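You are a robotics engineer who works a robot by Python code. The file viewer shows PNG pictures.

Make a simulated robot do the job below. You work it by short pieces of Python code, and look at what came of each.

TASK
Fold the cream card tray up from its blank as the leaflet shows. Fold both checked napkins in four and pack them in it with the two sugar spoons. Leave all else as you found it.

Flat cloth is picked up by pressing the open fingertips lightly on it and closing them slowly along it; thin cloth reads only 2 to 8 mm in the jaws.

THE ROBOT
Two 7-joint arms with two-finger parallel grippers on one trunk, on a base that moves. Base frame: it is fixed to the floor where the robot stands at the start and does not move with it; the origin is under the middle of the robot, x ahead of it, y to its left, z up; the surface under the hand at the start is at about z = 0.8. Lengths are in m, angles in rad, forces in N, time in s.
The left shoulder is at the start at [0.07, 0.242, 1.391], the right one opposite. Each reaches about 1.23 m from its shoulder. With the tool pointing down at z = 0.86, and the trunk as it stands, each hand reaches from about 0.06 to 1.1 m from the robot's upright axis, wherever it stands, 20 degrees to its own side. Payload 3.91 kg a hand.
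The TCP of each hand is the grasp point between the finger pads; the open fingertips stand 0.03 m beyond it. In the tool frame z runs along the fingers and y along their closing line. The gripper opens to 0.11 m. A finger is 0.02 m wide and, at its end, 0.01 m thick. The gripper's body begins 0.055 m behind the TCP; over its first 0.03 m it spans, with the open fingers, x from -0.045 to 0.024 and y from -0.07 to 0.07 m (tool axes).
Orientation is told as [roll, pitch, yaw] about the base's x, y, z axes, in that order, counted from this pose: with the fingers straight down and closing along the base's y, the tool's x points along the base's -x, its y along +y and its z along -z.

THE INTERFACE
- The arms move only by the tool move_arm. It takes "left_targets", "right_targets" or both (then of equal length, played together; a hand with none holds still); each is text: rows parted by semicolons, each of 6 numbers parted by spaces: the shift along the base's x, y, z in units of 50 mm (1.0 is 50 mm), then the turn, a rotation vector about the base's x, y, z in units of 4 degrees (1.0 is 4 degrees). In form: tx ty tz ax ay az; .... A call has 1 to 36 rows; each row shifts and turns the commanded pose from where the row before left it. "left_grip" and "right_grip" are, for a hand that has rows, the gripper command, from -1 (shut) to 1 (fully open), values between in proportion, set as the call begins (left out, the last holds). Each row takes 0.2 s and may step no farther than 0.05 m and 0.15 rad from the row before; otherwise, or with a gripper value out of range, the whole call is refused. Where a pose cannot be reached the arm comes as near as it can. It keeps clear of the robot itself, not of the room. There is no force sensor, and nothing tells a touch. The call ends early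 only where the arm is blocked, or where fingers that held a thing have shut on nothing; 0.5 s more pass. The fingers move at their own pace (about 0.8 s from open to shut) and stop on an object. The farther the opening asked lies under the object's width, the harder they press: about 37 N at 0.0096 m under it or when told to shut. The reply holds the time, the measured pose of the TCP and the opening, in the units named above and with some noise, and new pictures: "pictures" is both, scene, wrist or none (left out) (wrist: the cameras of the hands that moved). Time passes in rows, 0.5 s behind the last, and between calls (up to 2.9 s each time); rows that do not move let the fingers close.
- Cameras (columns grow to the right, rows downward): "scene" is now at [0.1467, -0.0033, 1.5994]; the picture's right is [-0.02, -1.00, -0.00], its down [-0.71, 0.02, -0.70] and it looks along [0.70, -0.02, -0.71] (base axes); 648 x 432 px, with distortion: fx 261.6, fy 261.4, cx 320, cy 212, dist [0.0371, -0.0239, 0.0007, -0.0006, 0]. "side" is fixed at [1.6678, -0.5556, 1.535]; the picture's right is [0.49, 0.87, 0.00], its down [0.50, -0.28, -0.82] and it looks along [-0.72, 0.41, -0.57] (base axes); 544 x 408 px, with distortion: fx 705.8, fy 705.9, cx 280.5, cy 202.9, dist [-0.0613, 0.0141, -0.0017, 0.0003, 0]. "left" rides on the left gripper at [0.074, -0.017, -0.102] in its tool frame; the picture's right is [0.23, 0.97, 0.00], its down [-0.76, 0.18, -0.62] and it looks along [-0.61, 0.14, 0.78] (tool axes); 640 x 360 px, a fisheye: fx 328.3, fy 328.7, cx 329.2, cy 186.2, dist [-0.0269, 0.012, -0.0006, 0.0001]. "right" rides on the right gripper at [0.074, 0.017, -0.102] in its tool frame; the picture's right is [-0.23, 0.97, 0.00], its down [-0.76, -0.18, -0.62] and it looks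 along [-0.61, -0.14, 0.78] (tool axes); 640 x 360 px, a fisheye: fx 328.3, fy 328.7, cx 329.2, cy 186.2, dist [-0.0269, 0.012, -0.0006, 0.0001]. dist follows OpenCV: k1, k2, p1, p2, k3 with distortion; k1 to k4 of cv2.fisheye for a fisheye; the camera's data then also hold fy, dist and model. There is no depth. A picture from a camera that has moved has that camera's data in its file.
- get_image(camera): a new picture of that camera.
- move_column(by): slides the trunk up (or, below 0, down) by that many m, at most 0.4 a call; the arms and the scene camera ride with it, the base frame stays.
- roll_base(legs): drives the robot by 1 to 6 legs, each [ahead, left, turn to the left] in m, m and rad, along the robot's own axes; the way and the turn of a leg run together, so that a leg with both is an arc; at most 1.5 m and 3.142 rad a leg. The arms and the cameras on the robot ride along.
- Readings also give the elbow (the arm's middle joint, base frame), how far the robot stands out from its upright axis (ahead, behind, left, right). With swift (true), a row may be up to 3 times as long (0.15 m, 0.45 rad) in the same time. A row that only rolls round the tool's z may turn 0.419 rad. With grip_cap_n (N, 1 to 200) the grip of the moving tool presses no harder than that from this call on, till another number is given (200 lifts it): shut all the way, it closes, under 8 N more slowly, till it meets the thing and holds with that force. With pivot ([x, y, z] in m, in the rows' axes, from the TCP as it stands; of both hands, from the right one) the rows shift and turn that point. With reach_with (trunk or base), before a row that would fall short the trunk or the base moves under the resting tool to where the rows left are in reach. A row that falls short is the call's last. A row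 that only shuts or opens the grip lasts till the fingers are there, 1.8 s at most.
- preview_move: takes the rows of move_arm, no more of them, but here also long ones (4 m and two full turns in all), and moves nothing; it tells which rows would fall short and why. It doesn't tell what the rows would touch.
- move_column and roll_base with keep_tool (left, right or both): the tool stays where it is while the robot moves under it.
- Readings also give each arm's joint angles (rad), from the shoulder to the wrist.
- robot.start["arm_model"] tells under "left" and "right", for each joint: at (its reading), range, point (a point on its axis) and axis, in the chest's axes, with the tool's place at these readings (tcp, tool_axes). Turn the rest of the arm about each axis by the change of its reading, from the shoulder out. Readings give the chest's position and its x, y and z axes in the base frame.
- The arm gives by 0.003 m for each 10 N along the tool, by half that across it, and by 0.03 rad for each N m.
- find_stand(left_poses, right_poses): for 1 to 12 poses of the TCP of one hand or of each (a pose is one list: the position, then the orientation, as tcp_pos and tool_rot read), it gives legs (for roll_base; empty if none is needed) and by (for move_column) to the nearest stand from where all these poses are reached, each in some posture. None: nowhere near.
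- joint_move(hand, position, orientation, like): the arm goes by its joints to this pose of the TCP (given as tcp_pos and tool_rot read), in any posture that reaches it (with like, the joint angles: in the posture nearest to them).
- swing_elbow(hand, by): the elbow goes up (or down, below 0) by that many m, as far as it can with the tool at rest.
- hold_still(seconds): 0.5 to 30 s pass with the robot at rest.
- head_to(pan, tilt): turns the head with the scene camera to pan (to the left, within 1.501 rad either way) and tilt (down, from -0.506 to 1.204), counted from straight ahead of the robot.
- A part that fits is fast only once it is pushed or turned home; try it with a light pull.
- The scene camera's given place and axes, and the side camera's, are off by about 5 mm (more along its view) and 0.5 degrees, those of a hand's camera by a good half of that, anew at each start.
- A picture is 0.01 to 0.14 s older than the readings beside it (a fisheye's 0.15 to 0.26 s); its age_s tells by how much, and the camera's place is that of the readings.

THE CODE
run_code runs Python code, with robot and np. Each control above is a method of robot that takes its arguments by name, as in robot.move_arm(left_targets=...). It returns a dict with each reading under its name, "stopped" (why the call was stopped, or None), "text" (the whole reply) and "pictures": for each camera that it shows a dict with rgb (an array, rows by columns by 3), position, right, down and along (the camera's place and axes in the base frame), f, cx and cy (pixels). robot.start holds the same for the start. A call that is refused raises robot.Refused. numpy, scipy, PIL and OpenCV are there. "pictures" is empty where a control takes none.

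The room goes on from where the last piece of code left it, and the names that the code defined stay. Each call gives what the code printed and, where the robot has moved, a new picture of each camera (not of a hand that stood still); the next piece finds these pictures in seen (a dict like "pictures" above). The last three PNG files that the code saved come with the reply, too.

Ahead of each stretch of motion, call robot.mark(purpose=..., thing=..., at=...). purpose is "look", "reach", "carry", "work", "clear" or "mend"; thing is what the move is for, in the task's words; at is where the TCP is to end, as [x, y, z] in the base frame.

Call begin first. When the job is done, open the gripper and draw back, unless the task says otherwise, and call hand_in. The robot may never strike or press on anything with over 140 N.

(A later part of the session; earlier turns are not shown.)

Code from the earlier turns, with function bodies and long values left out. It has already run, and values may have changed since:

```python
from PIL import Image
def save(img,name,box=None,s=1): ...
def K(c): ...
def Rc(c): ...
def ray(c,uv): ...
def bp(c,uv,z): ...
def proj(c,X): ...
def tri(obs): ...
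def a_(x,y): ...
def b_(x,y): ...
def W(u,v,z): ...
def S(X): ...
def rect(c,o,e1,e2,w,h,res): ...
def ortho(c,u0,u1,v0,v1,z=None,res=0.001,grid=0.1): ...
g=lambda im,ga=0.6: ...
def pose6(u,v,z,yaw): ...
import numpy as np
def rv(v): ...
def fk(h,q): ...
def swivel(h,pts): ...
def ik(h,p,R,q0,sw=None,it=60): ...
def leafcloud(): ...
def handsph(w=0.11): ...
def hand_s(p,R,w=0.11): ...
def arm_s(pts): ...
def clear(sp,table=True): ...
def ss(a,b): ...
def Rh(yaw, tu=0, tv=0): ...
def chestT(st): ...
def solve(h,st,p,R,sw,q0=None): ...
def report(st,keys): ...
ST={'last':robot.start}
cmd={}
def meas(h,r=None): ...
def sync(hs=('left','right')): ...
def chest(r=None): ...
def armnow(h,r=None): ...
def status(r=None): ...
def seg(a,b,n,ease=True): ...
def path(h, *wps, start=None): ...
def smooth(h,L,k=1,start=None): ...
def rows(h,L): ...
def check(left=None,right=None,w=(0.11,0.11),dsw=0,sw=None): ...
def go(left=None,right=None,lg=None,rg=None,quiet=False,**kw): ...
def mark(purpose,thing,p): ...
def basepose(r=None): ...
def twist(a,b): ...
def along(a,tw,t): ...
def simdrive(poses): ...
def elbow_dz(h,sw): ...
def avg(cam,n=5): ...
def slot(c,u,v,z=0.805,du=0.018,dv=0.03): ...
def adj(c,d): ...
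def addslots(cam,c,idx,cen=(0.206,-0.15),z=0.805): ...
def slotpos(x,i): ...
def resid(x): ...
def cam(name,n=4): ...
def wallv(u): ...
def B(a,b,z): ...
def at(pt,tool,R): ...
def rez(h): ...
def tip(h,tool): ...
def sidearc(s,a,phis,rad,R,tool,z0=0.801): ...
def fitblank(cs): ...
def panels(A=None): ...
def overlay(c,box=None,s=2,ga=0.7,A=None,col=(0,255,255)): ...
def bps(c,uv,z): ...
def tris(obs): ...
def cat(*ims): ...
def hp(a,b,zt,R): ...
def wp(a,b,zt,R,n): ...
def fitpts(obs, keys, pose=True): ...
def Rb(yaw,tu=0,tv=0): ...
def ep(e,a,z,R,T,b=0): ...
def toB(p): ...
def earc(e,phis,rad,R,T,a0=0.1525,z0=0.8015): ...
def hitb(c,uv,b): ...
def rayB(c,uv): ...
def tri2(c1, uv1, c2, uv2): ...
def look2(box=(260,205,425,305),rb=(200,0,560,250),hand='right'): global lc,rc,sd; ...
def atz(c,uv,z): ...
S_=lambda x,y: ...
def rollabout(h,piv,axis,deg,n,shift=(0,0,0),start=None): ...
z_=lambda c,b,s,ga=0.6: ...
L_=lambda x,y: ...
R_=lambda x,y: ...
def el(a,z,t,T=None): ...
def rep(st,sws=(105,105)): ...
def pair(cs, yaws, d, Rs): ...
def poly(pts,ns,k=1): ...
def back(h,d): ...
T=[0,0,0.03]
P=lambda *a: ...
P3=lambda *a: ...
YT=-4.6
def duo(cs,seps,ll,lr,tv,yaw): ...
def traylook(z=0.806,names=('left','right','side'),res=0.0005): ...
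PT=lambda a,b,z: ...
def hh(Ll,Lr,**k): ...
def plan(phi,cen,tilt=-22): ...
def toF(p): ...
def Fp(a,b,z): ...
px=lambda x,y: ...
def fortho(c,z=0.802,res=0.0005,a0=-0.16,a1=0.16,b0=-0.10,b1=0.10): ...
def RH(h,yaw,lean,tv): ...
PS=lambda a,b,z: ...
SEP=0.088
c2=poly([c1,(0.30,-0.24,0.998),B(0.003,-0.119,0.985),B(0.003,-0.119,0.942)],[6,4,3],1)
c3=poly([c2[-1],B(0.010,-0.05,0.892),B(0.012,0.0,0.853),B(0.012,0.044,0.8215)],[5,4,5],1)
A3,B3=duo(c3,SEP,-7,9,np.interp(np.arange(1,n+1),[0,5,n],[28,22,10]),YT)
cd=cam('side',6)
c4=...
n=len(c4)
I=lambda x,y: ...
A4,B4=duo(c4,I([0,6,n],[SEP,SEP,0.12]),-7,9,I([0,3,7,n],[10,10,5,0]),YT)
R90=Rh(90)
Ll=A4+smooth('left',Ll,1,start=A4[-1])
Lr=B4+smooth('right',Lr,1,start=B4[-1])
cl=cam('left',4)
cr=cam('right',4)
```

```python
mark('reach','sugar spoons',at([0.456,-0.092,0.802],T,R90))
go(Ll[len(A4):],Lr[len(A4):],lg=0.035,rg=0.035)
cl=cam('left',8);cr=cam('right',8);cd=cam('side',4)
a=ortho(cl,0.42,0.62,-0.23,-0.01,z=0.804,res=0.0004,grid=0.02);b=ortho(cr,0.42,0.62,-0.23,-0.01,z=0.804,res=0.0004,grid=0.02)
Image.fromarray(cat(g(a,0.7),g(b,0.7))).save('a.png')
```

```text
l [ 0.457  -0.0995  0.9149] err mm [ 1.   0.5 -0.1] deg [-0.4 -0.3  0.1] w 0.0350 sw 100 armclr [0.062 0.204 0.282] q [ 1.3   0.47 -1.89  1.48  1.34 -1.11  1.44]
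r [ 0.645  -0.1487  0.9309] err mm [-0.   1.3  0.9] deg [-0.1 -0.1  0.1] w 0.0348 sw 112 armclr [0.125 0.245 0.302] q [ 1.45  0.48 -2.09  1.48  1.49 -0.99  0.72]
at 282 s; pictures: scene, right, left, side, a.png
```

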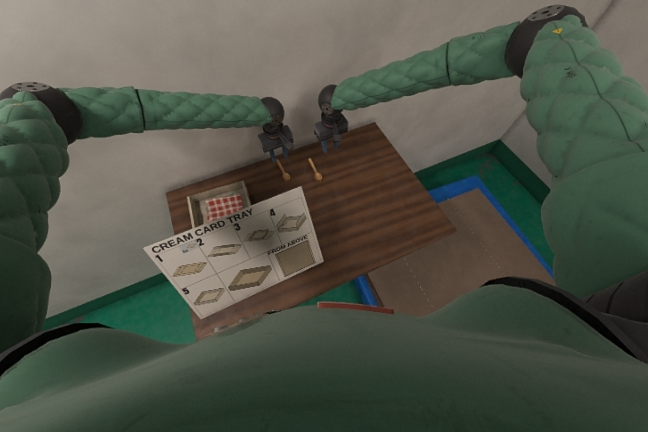

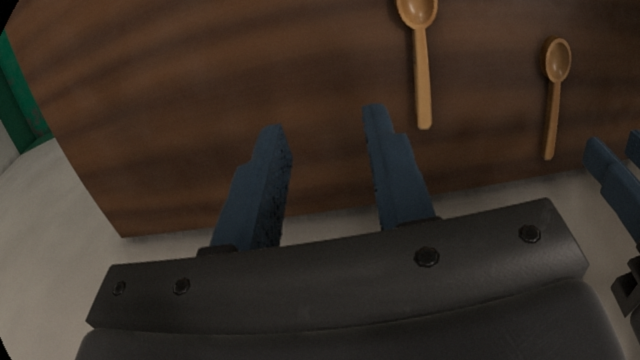

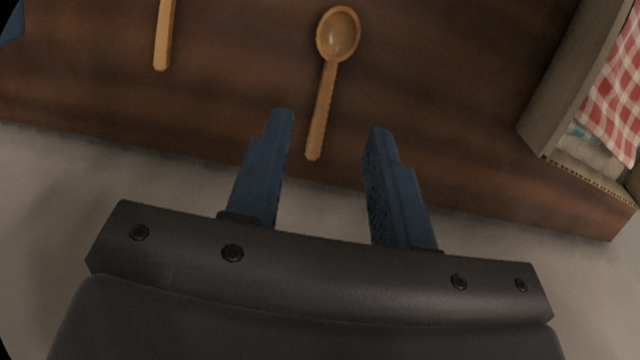

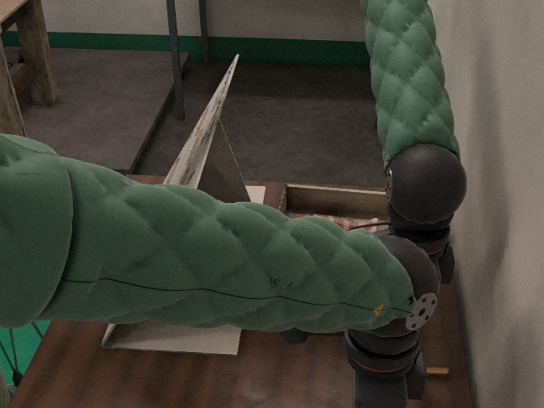

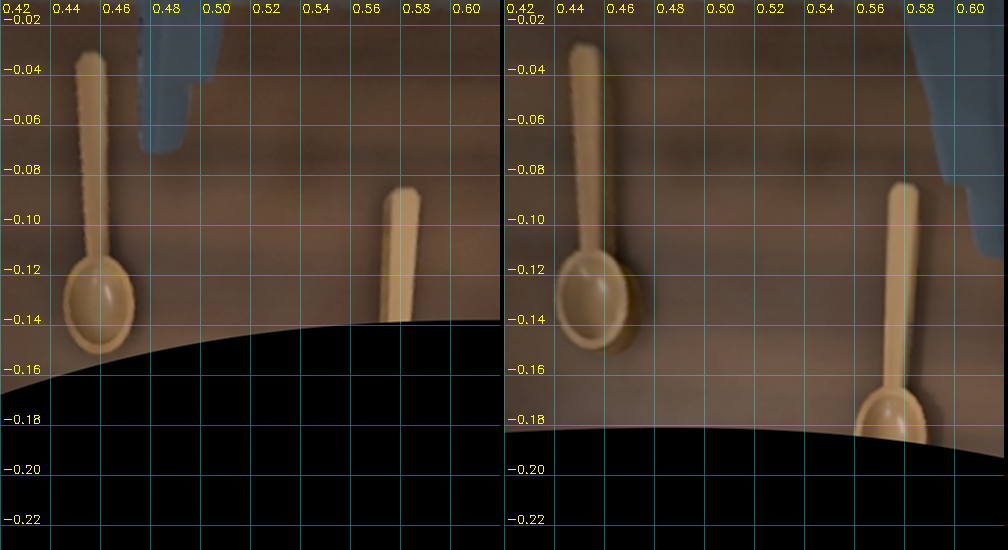

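```python
RS1=Rh(91.9);RS2=Rh(87.2)
s1=np.array([0.4578,-0.093,0.8018]);s2=np.array([0.5775,-0.148,0.8022])
Ll=path('left',(at(s1+[0,0,0.02],T,RS1),RS1,3),(at(s1,T,RS1),RS1,2))
check(Ll,[cmd['right']]*5,w=(0.035,0.035))
go(Ll,None,lg=0.035,quiet=True)
print(tip('left',T))
go([cmd['left']]*3,None,lg=0,grip_cap_n=15)
# the carry, while the right hand goes to the second spoon
RD=Rh(90+YT)
d1=B(-0.026,-0.002,0.818);d2=B(0.022,-0.002,0.818)
pl_=poly([s1,s1+[0,-0.003,0.03],(0.42,-0.125,0.885),(0.24,-0.18,0.885),d1+[0,0,0.045],d1],[2,2,5,3,3],1)
Ll=[(at(p,T,Rh(y)),Rh(y)) for p,y in zip(pl_,np.linspace(91.9,90+YT,len(pl_)))]
pr0=cmd['right'][0]+cmd['right'][1]@T
pr_=poly([pr0,pr0,(0.60,-0.149,0.875),s2+[0,0,0.03],s2],[4,4,4,3],1)
Lr=[(at(p,T,Rh(y)),Rh(y)) for p,y in zip(pr_,np.linspace(90,87.2,len(pr_)))]
check(Ll,Lr,w=(0.012,0.035))
```

```text
l arm w/l/t [0.051 0.17  0.195] hand [0.038 0.172 0.001] ikerr 0.0001 jmargin 0.67 (j3)
r arm w/l/t [0.12  0.249 0.294] hand [0.091 0.216 0.099] ikerr 0.0000 jmargin 0.48 (j3)
hand-hand 0.064
[ 0.4585 -0.0929  0.8017]
l [ 0.4584 -0.0924  0.8319] err mm [0.6 0.6 0.1] deg [-0.3 -0.5  0.3] w 0.0086 sw 101 armclr [0.056 0.173 0.203] q [ 1.21  0.41 -1.91  1.33  1.32 -1.03  1.42]
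r [ 0.6449 -0.1487  0.9315] err mm [-0.1  1.3  1.5] deg [-0.1 -0.1  0.1] w 0.0348 sw 112 armclr [0.125 0.245 0.304] q [ 1.45  0.48 -2.09  1.48  1.49 -0.99  0.72]
l arm w/l/t [0.053 0.091 0.21 ] hand [0.039 0.087 0.016] ikerr 0.0001 jmargin 0.63 (j4)
r arm w/l/t [0.117 0.188 0.199] hand [0.091 0.184 0.001] ikerr 0.0001 jmargin 0.45 (j3)
hand-hand 0.073
at 285 s; pictures: scene, left, side
```

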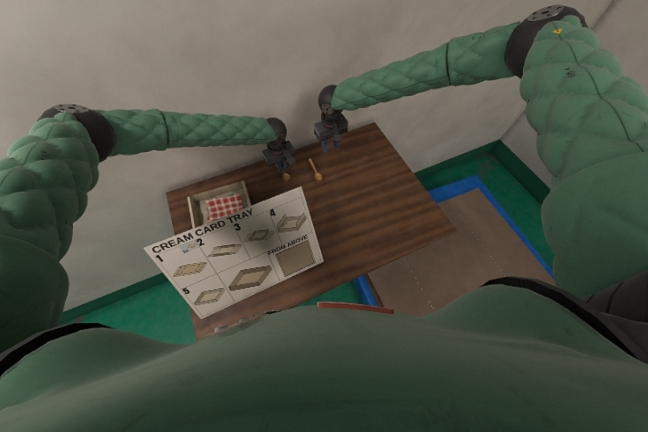

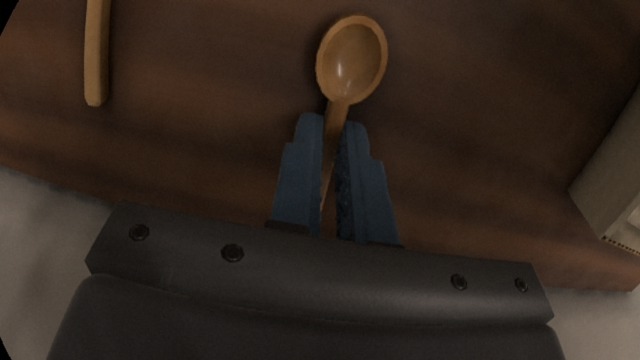

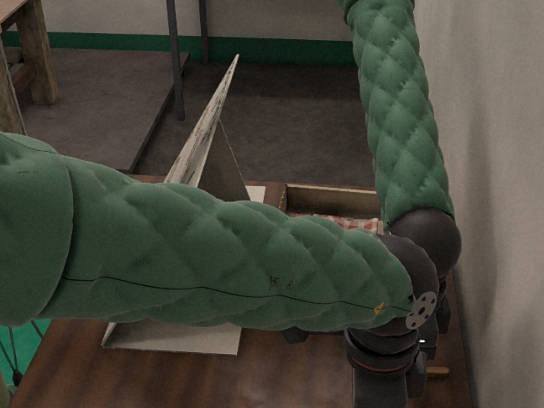

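```python
mark('carry','sugar spoon',Ll[-1][0])
go(Ll,Lr,lg=0,rg=0.035)
print(tip('left',T),tip('right',T))
```

```text
l [ 0.161  -0.1905  0.8487] err mm [0.9 0.8 0.7] deg [-0.4 -0.5  0.4] w 0.0086 sw 111 armclr [0.157 0.105 0.22 ] q [ 1.24  0.94 -2.05  1.84  1.1  -0.93  1.38]
r [ 0.5778 -0.1468  0.8337] err mm [0.3 1.2 1.5] deg [0.  0.1 0.4] w 0.0348 sw 112 armclr [0.122 0.184 0.207] q [ 1.32  0.34 -2.11  1.34  1.44 -0.92  0.82]
[ 0.1612 -0.1907  0.8187] [ 0.5778 -0.1468  0.8037]
at 290 s; pictures: scene, right, left, side
```

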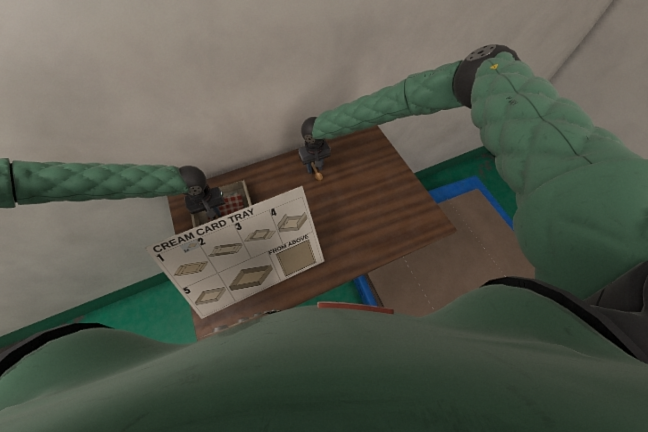

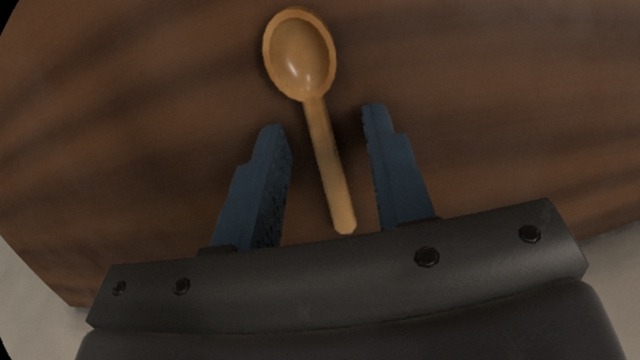

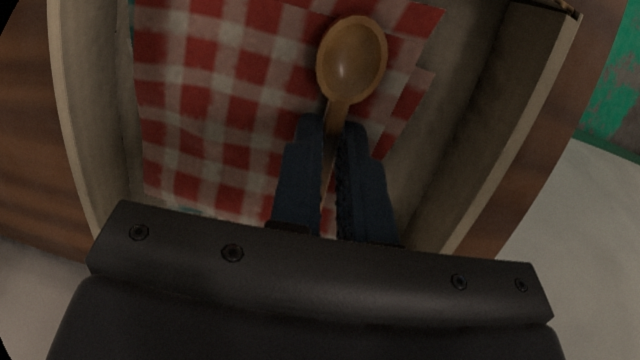

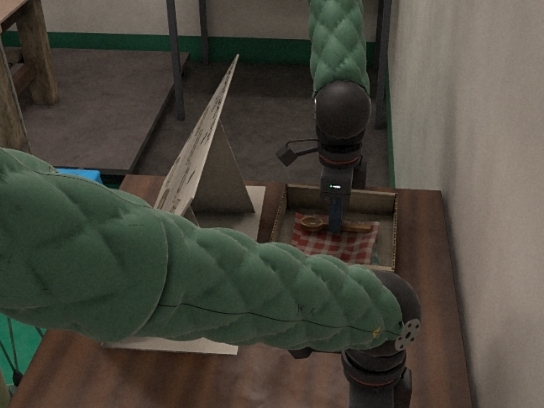

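```python
pl,Rl=cmd['left'];pr,Rr=cmd['right']
go([(pl+[0,0,-d],Rl) for d in (0.002,0.0035,0.0035)],[(pr+[0,0,-0.001],Rr)]*3,lg=0,rg=0,grip_cap_n=15)
l0=cmd['left'][0]+cmd['left'][1]@T;r0=cmd['right'][0]+cmd['right'][1]@T
pl_=poly([l0,l0,l0+[0,0,0.045],(0.11,-0.195,0.94),(-0.01,-0.21,1.0)],[3,2,4,8],1)
Ll=[(at(p,T,RD),RD) for p in pl_]
d2=B(0.022,-0.002,0.8155)
pr_=poly([r0,r0+[0,-0.002,0.03],(0.53,-0.16,0.885),(0.27,-0.19,0.885),d2+[0,0,0.045],d2],[2,2,7,3,3],1)
Lr=[(at(p,T,Rh(y)),Rh(y)) for p,y in zip(pr_,np.linspace(87.2,90+YT,len(pr_)))]
check(Ll,Lr,w=(0.022,0.012),dsw=-6);print(len(Ll),len(Lr))
```

```text
l [ 0.1611 -0.1903  0.8453] err mm [1.  1.  0.8] deg [-0.4 -0.5  0.4] w 0.0086 sw 111 armclr [0.157 0.104 0.217] q [ 1.23  0.93 -2.05  1.83  1.1  -0.92  1.38]
r [ 0.5778 -0.1468  0.8325] err mm [0.3 1.2 1.3] deg [-0.  -0.1  0.3] w 0.0148 sw 112 armclr [0.122 0.183 0.206] q [ 1.32  0.34 -2.11  1.34  1.44 -0.92  0.82]
l arm w/l/t [0.154 0.098 0.209] hand [0.141 0.063 0.013] ikerr 0.0000 jmargin 0.40 (j4)
r arm w/l/t [0.119 0.072 0.21 ] hand [0.092 0.08  0.014] ikerr 0.0000 jmargin 0.27 (j2)
hand-hand 0.061
17 17
at 291 s; pictures: scene, right, left, side
```

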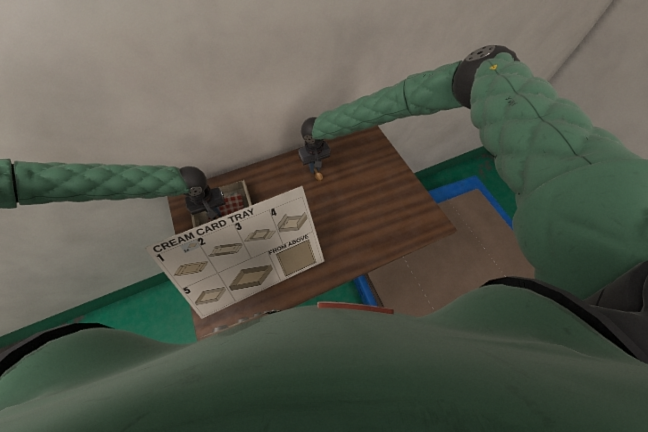

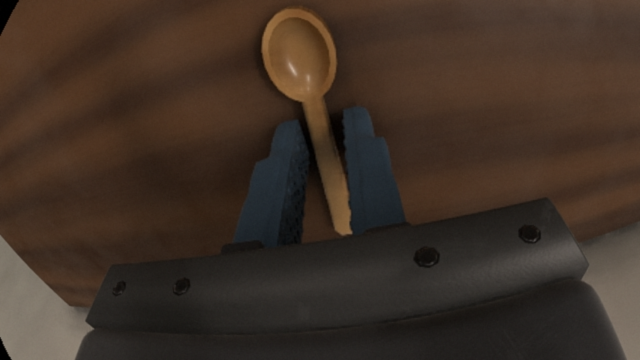

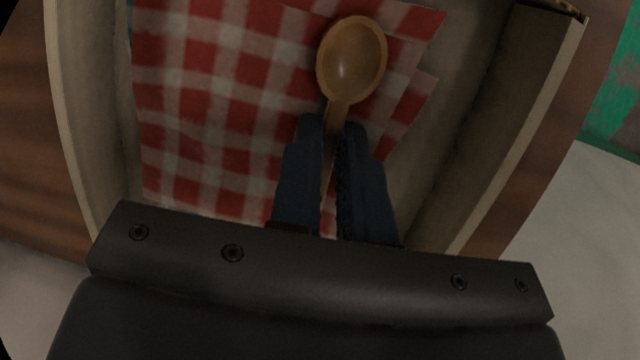

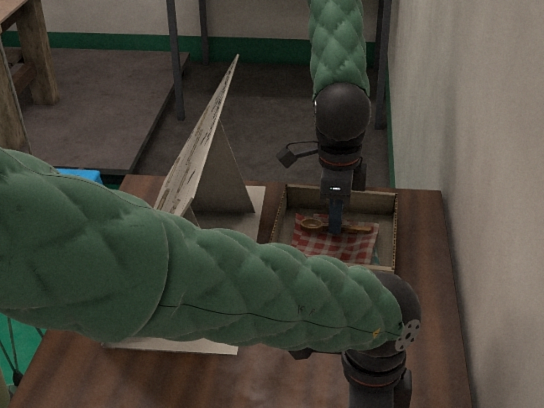

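```python
Lr=[cmd['right']]*3+Lr
pl_=poly([l0,l0,l0+[0,0,0.045],(0.11,-0.195,0.94),(-0.01,-0.21,1.0)],[3,2,5,10],1)
Ll=[(at(p,T,RD),RD) for p in pl_]
check(Ll,Lr,w=(0.022,0.012),dsw=-6)
mark('carry','sugar spoon',Lr[-1][0])
go(Ll,Lr,lg=0.022,rg=0,grip_cap_n=15)
print(tip('right',T))
```

```text
l arm w/l/t [0.154 0.098 0.209] hand [0.141 0.063 0.013] ikerr 0.0000 jmargin 0.40 (j4)
r arm w/l/t [0.118 0.072 0.196] hand [0.091 0.08  0.   ] ikerr 0.0000 jmargin 0.27 (j2)
hand-hand 0.073
l [-0.0102 -0.2092  1.0302] err mm [-0.2  0.8  0.2] deg [-0.6 -0.5  0.4] w 0.0216 sw 107 armclr [0.189 0.179 0.397] q [ 1.47  1.4  -2.02  2.13  1.24 -1.11  1.08]
r [ 0.2076 -0.1944  0.8468] err mm [-0.4  0.8  1.3] deg [-0.2 -0.1  0.2] w 0.0000 sw 102 armclr [0.167 0.068 0.215] q [ 1.26 -0.1  -2.09  1.32  1.35 -1.04  1.3 ]
[ 0.2076 -0.1944  0.8168]
at 296 s; pictures: scene, right, left, side
```

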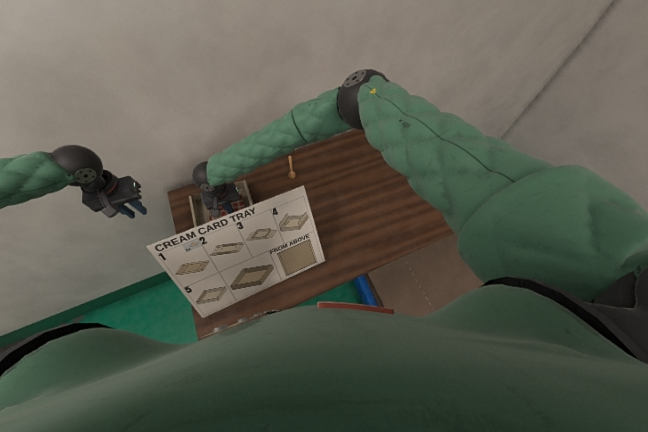

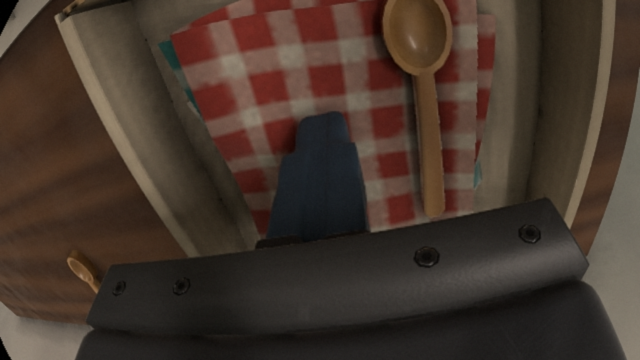

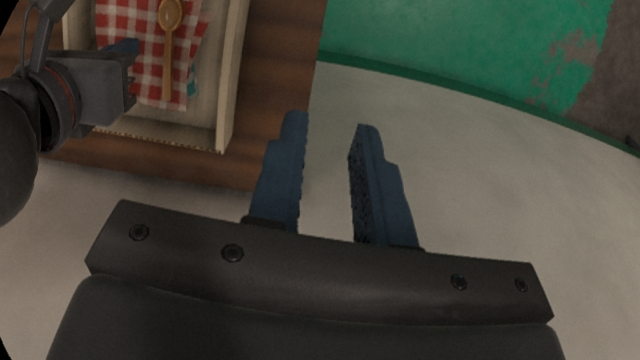

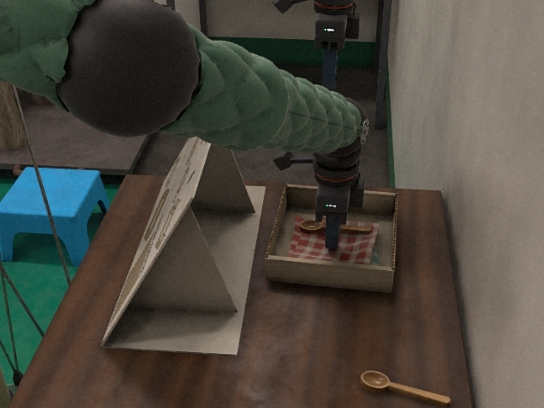

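```python
cd=cam('side',10);cs=cam('scene',10);cr=cam('right',6)
a=ortho(cd,0.40,0.58,-0.20,0.02,z=0.806,res=0.0004,grid=0.02);b=ortho(cs,0.40,0.58,-0.20,0.02,z=0.806,res=0.0004,grid=0.02);c=ortho(cr,0.40,0.58,-0.20,0.02,z=0.806,res=0.0004,grid=0.02)
Image.fromarray(cat(g(a,0.7),g(b,0.7),g(c,0.6))).save('a.png')
Image.fromarray(z_(cd,(340,350,480,408),7,0.6)).save('b.png')
print(ST['last']['text'][:900])
```

```text
clock: 295.6
left_tcp_pos: [0.7379, 0.0713, 1.0302]
left_tool_rot: [-0.01, 0.009, 0.902]
left_gripper_width: 0.0216
left_joint angles: [1.466, 1.4, -2.019, 2.129, 1.241, -1.114, 1.075]
left_elbow: [0.291, 0.104, 1.456]
right_tcp_pos: [0.9265, -0.0385, 0.8468]
right_tool_rot: [-0.002, 0.003, 0.899]
right_gripper_width: 0.0
right_joint angles: [1.258, -0.105, -2.091, 1.318, 1.349, -1.037, 1.304]
right_elbow: [1.145, -0.414, 1.304]
left joints allow a turn about the tool's z of: [4.014, -1.92]
right joints allow a turn about the tool's z of: [1.745, -4.189]
trunk travel left (down, up): [-0.93, 0.01]
robot x, y, heading: [0.5902, -0.6287, 0.636]
stands out: [0.69, 0.27, 0.87, 0.31]
chest position: [0.5965, -0.6152, 1.4848]
chest axes: [[0.805, 0.5932, -0.0079], [-0.5932, 0.805, -0.006], [0.0028, 0.0096, 1.0]]
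head pan, tilt: [-0.101, 1.08]
at 296 s; pictures: a.png, b.png
```

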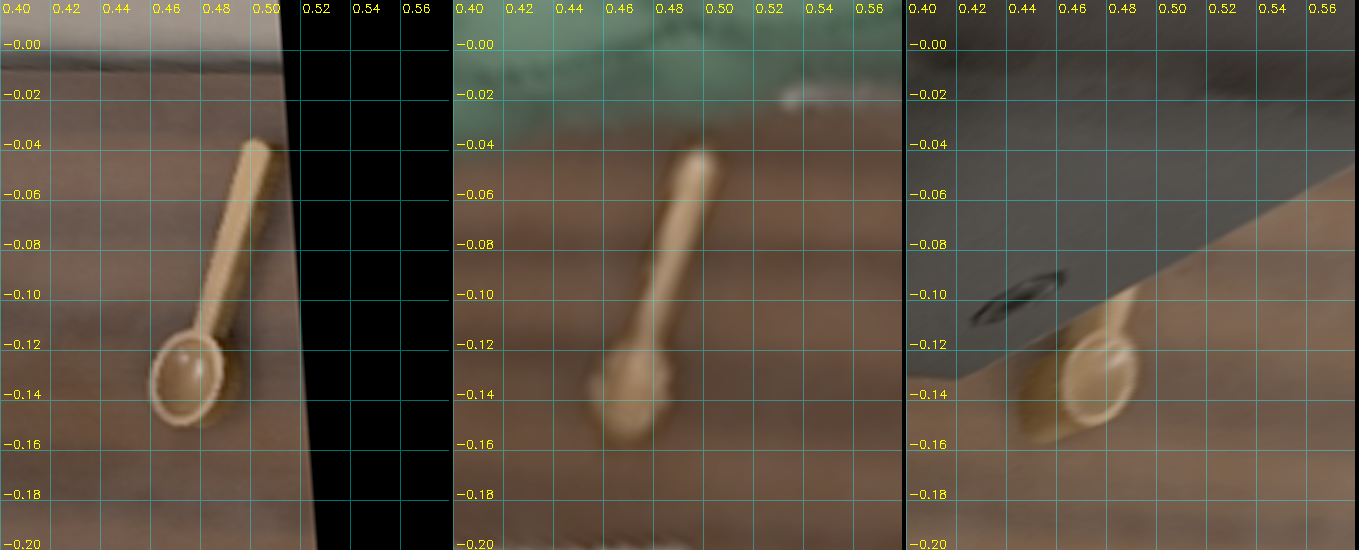

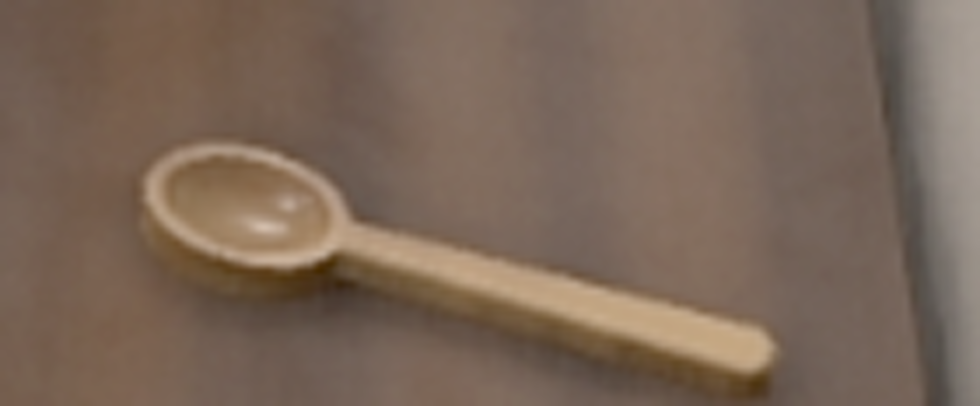

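```python
RS2=Rh(73.5)
r0=cmd['right'][0]+cmd['right'][1]@T
s2=np.array([0.4865,-0.098,0.8003])
pr_=poly([r0,r0+[0.005,0,0.07],(0.30,-0.175,0.895),s2+[0,0,0.05]],[3,2,6],1)
Lr=[(at(p,T,Rh(y)),Rh(y)) for p,y in zip(pr_,np.interp(np.arange(len(pr_)),[2,len(pr_)-1],[90+YT,73.5]))]
check([cmd['left']]*(len(Lr)+1),Lr+[(at(s2,T,RS2),RS2)],w=(0.022,0.03))
```

```text
l arm w/l/t [0.183 0.177 0.392] hand [0.163 0.081 0.199] ikerr 0.0000 jmargin 0.40 (j4)
r arm w/l/t [0.07  0.08  0.194] hand [ 0.043  0.078 -0.001] ikerr 0.0000 jmargin 0.31 (j2)
hand-hand 0.109
at 296 s; pictures: none, as the robot has not moved
```

```python
mark('mend','sugar spoon',at(s2,T,RS2))
go(None,Lr,rg=0.004)
cr=cam('right',8)
b=ortho(cr,0.44,0.54,-0.17,-0.02,z=0.807,res=0.00025,grid=0.01)
Image.fromarray(g(b,0.7)).save('a.png')
```

```text
l [-0.01   -0.2089  1.0302] err mm [0.  1.1 0.2] deg [-0.6 -0.5  0.4] w 0.0216 sw 107 armclr [0.189 0.18  0.397] q [ 1.47  1.4  -2.02  2.13  1.24 -1.11  1.07]
r [ 0.4862 -0.0971  0.8817] err mm [-0.3  0.9  1.4] deg [-0.  -0.1  0.5] w 0.0040 sw 108 armclr [0.075 0.171 0.253] q [ 1.34  0.22 -2.04  1.28  1.47 -1.01  1.09]
at 298 s; pictures: scene, right, side, a.png
```

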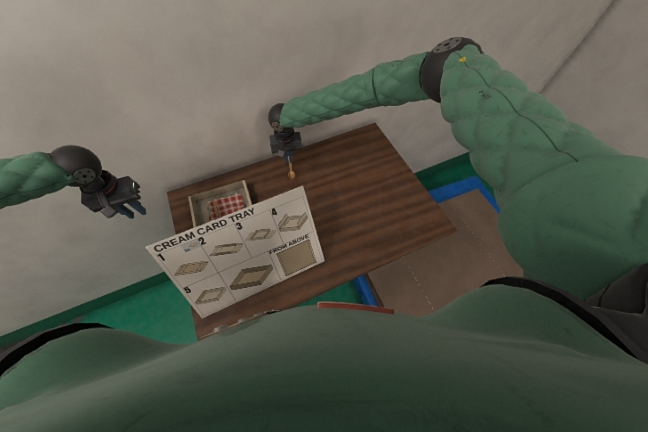

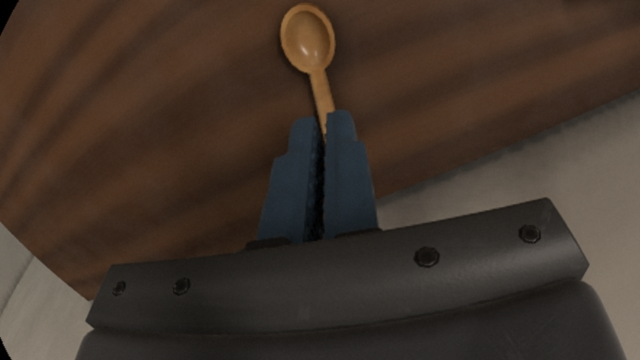

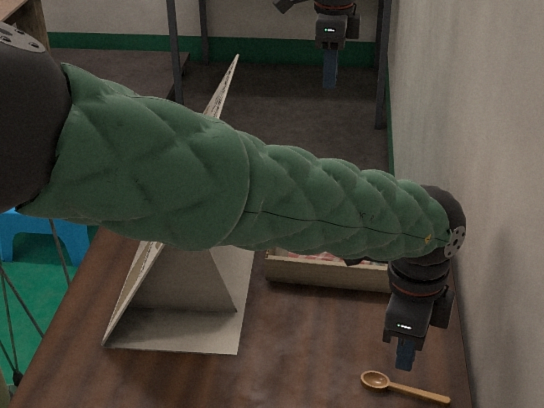

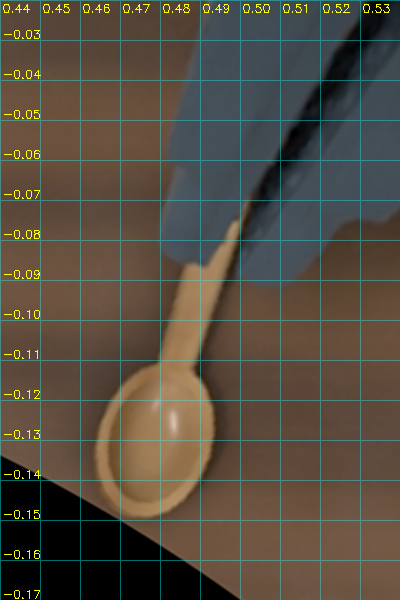

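```python
s2=np.array([0.4892,-0.0948,0.7998])
Lr=path('right',(at(s2+[0,0,0.04],T,RS2),RS2,2),(at(s2+[0,0,0.012],T,RS2),RS2,2),(at(s2,T,RS2),RS2,2))
go(None,Lr,rg=0.028,quiet=True)
print(tip('right',T))
go(None,[cmd['right']]*6,rg=0,grip_cap_n=12)
cr=cam('right',4)
Image.fromarray(z_(cr,(220,0,420,240),3.5,0.6)).save('a.png')
```

```text
[ 0.4886 -0.0938  0.8014]
l [-0.0096 -0.2089  1.0303] err mm [0.4 1.1 0.3] deg [-0.6 -0.5  0.4] w 0.0216 sw 107 armclr [0.189 0.179 0.397] q [ 1.47  1.4  -2.02  2.13  1.24 -1.11  1.07]
r [ 0.4884 -0.0935  0.8316] err mm [-0.8  1.3  1.8] deg [-0.3 -0.3  0. ] w 0.0086 sw 107 armclr [0.071 0.154 0.203] q [ 1.27  0.18 -2.05  1.18  1.47 -0.98  1.05]
at 303 s; pictures: scene, right, side, a.png
```

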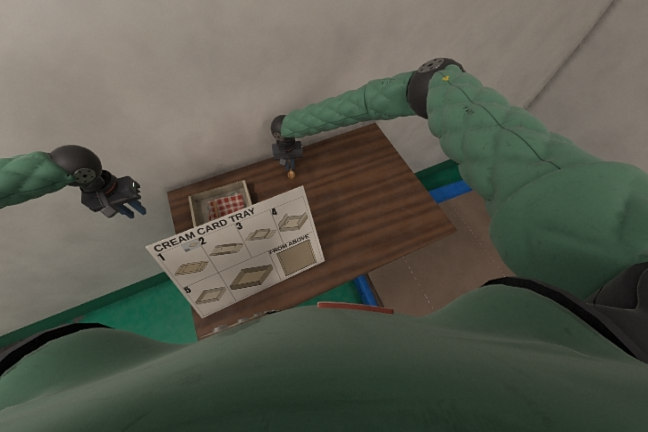

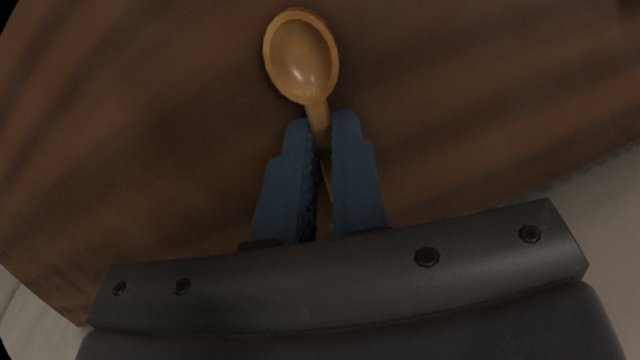

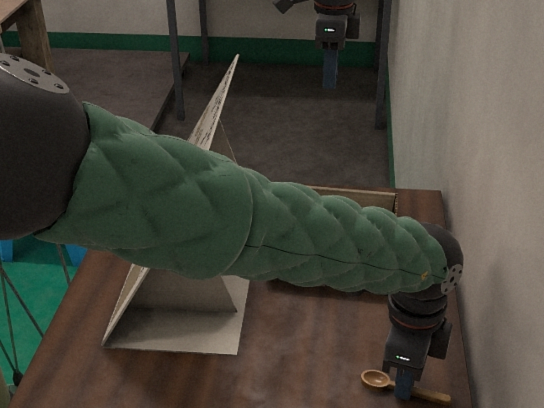

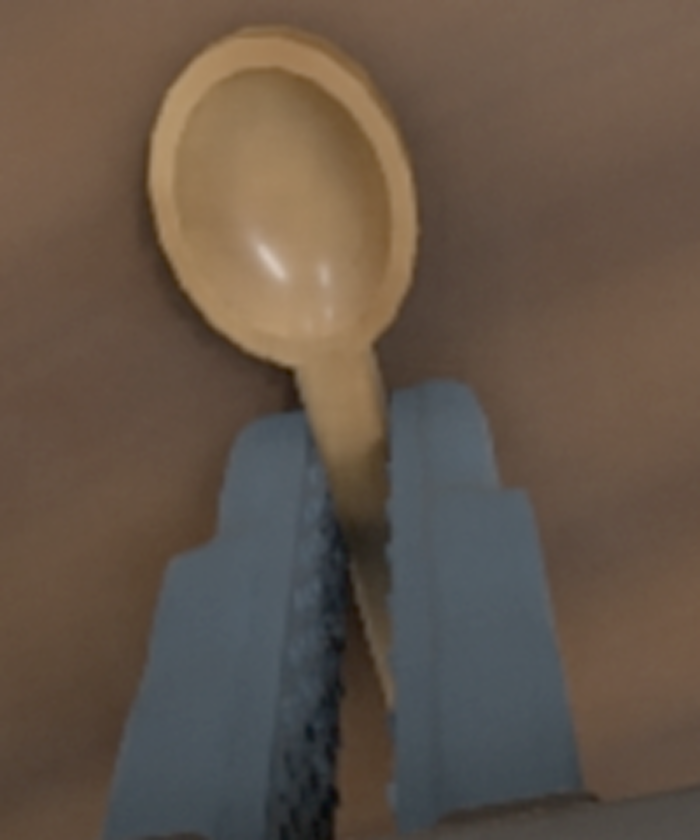

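```python
r0=cmd['right'][0]+cmd['right'][1]@T
d2=B(0.022,-0.003,0.8135)
pr_=poly([r0,r0+[0,-0.002,0.025],(0.44,-0.13,0.878),(0.26,-0.19,0.882),d2+[0,0,0.045],d2],[3,3,6,3,4],1)
Lr=[(at(p,T,Rh(y)),Rh(y)) for p,y in zip(pr_,np.interp(np.arange(len(pr_)),[2,14],[73.5,90+YT]))]
check([cmd['left']]*len(Lr),Lr,w=(0.022,0.01),dsw=-6)
mark('carry','sugar spoon',Lr[-1][0])
go(None,Lr)
print(tip('right',T))
```

```text
l arm w/l/t [0.185 0.174 0.389] hand [0.163 0.081 0.199] ikerr 0.0001 jmargin 0.40 (j4)
r arm w/l/t [0.068 0.063 0.201] hand [0.041 0.082 0.007] ikerr 0.0001 jmargin 0.30 (j2)
hand-hand 0.108
l [-0.0098 -0.2089  1.0303] err mm [0.2 1.1 0.3] deg [-0.6 -0.5  0.4] w 0.0216 sw 107 armclr [0.189 0.179 0.396] q [ 1.47  1.4  -2.02  2.13  1.24 -1.12  1.08]
r [ 0.2075 -0.1955  0.8448] err mm [-0.4  0.7  1.3] deg [-0.  -0.1  0.3] w 0.0086 sw 102 armclr [0.169 0.065 0.213] q [ 1.25 -0.1  -2.08  1.32  1.33 -1.04  1.31]
[ 0.2075 -0.1955  0.8148]
at 307 s; pictures: scene, right, side
```

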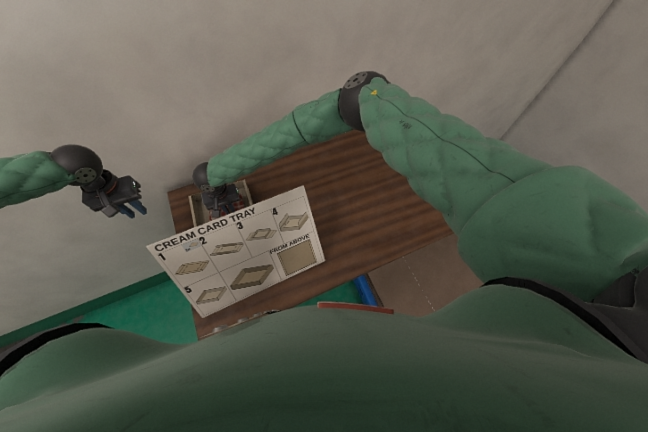

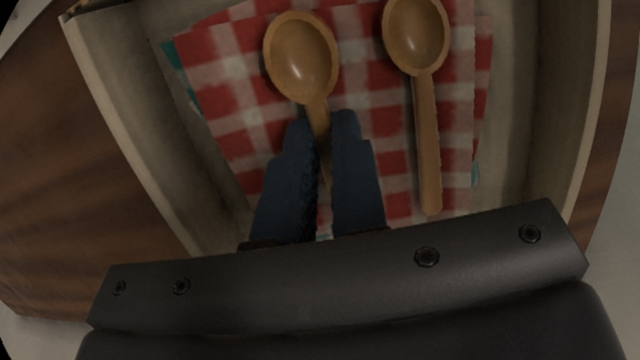

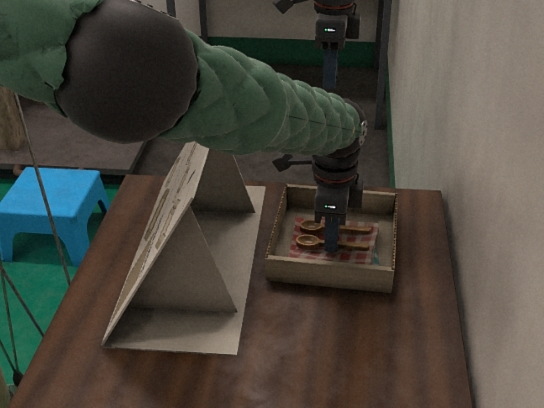

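```python
r0=cmd['right'][0]+cmd['right'][1]@T
pr_=poly([r0,r0,r0+[0,0,0.03],r0+[0.01,-0.02,0.15]],[4,2,4],1)
Lr=[(at(p,T,RD),RD) for p in pr_]
check([cmd['left']]*len(Lr),Lr,w=(0.022,0.022),dsw=-6)
mark('clear','sugar spoon',Lr[-1][0])
go(None,Lr,rg=0.022)
cr=cam('right',8);cl=cam('left',8);cd=cam('side',8)
Image.fromarray(traylook(z=0.815,names=('left','right','side'),res=0.0005)).save('a.png')
Image.fromarray(z_(cd,(250,165,420,305),6,0.6)).save('b.png')
Image.fromarray(np.vstack([z_(cl,(0,0,320,200),3,0.6),z_(cr,(160,0,480,200),3,0.6)])).save('c.png')
```

```text
l arm w/l/t [0.185 0.174 0.389] hand [0.163 0.081 0.199] ikerr 0.0000 jmargin 0.40 (j4)
r arm w/l/t [0.164 0.053 0.205] hand [0.145 0.047 0.012] ikerr 0.0001 jmargin 0.33 (j2)
hand-hand 0.091
l [-0.0095 -0.2092  1.0306] err mm [0.5 0.8 0.6] deg [-0.6 -0.5  0.4] w 0.0216 sw 107 armclr [0.19  0.178 0.397] q [ 1.47  1.4  -2.02  2.13  1.24 -1.12  1.08]
r [ 0.2184 -0.2157  0.9958] err mm [0.5 0.5 2.3] deg [ 0.1 -0.   0.3] w 0.0216 sw 103 armclr [0.187 0.142 0.36 ] q [ 1.44 -0.01 -1.99  1.6   1.4  -1.15  1.41]
at 310 s; pictures: scene, right, side, a.png, b.png, c.png
```

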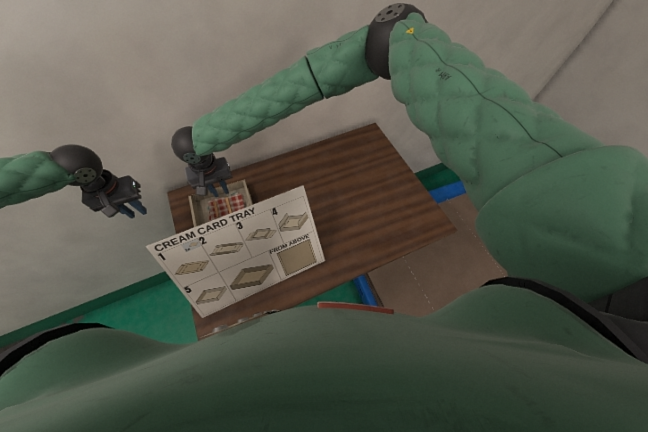

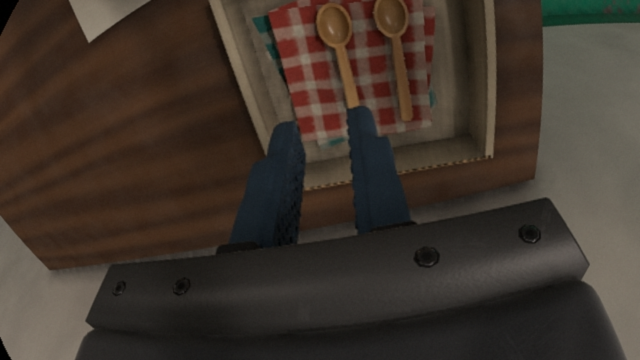

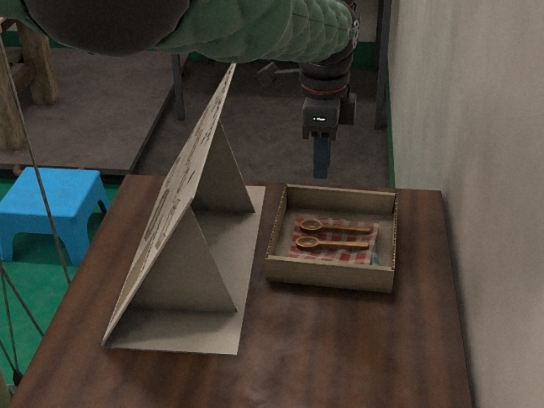

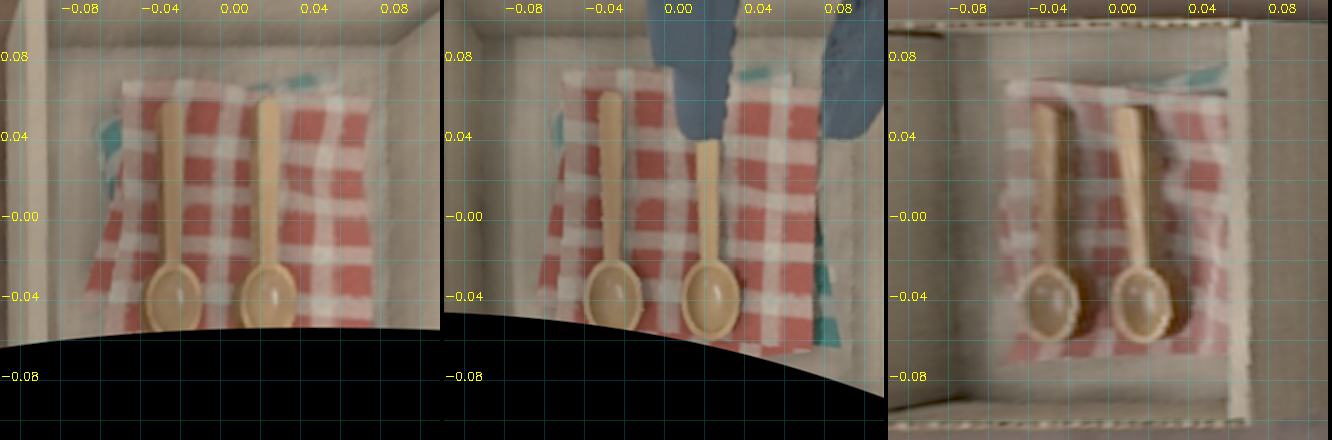

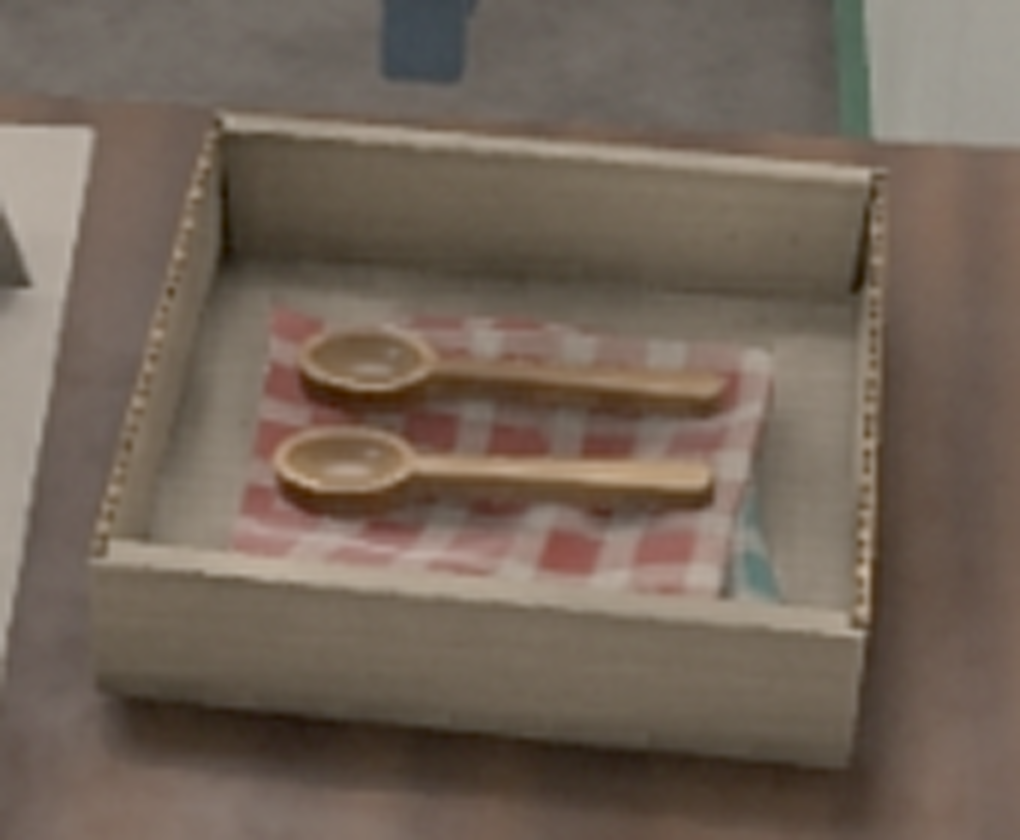

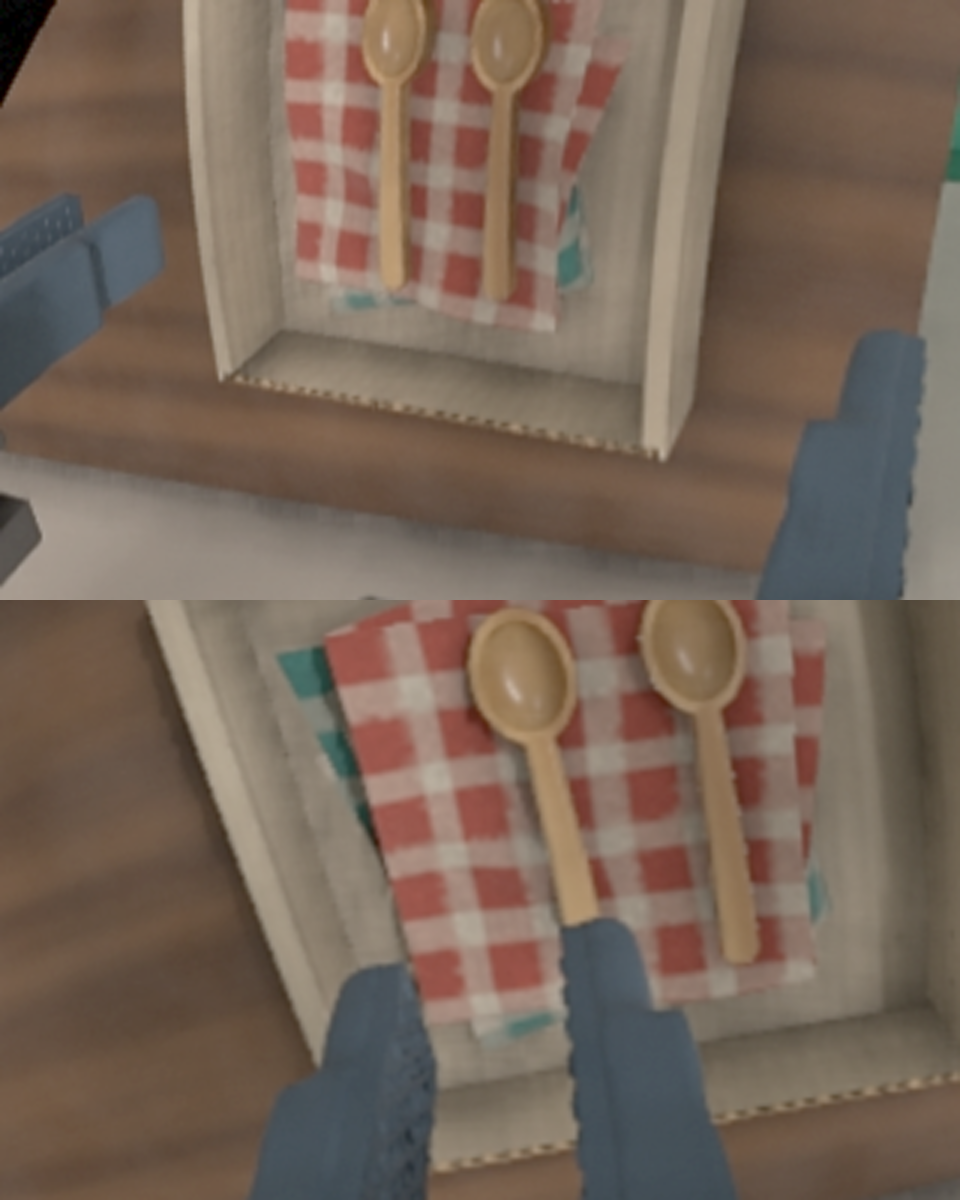

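```python
Ll=path('left',(cmd['left'][0]+[-0.03,-0.02,0.08],RD,6))
Lr=path('right',(cmd['right'][0]+[0.17,-0.01,0.12],RD,6))
check(Ll,Lr,dsw=-6)
mark('clear','cream card tray',Lr[-1][0])
go(Ll,Lr,lg=0.11,rg=0.11)
cd=cam('side',8);cs=cam('scene',8)
Image.fromarray(z_(cs,(130,110,470,350),3,0.7)).save('a.png')
```

```text
l arm w/l/t [0.188 0.184 0.402] hand [0.167 0.09  0.212] ikerr 0.0001 jmargin 0.30 (j4)
r arm w/l/t [0.182 0.152 0.37 ] hand [0.166 0.059 0.182] ikerr 0.0000 jmargin 0.47 (j2)
hand-hand 0.119
l [-0.0388 -0.2305  1.1111] err mm [ 1.2 -0.5  1.1] deg [-0.4 -0.1  0.4] w 0.1100 sw 102 armclr [0.215 0.238 0.475] q [ 1.54  1.54 -1.95  2.23  1.31 -1.26  1.  ]
r [ 0.3891 -0.2267  1.116 ] err mm [ 1.2 -0.6  2.5] deg [ 0.1 -0.   0.4] w 0.1100 sw 106 armclr [0.2   0.235 0.48 ] q [ 1.62  0.31 -1.96  1.86  1.49 -1.19  1.3 ]
at 312 s; pictures: scene, right, left, side, a.png
```

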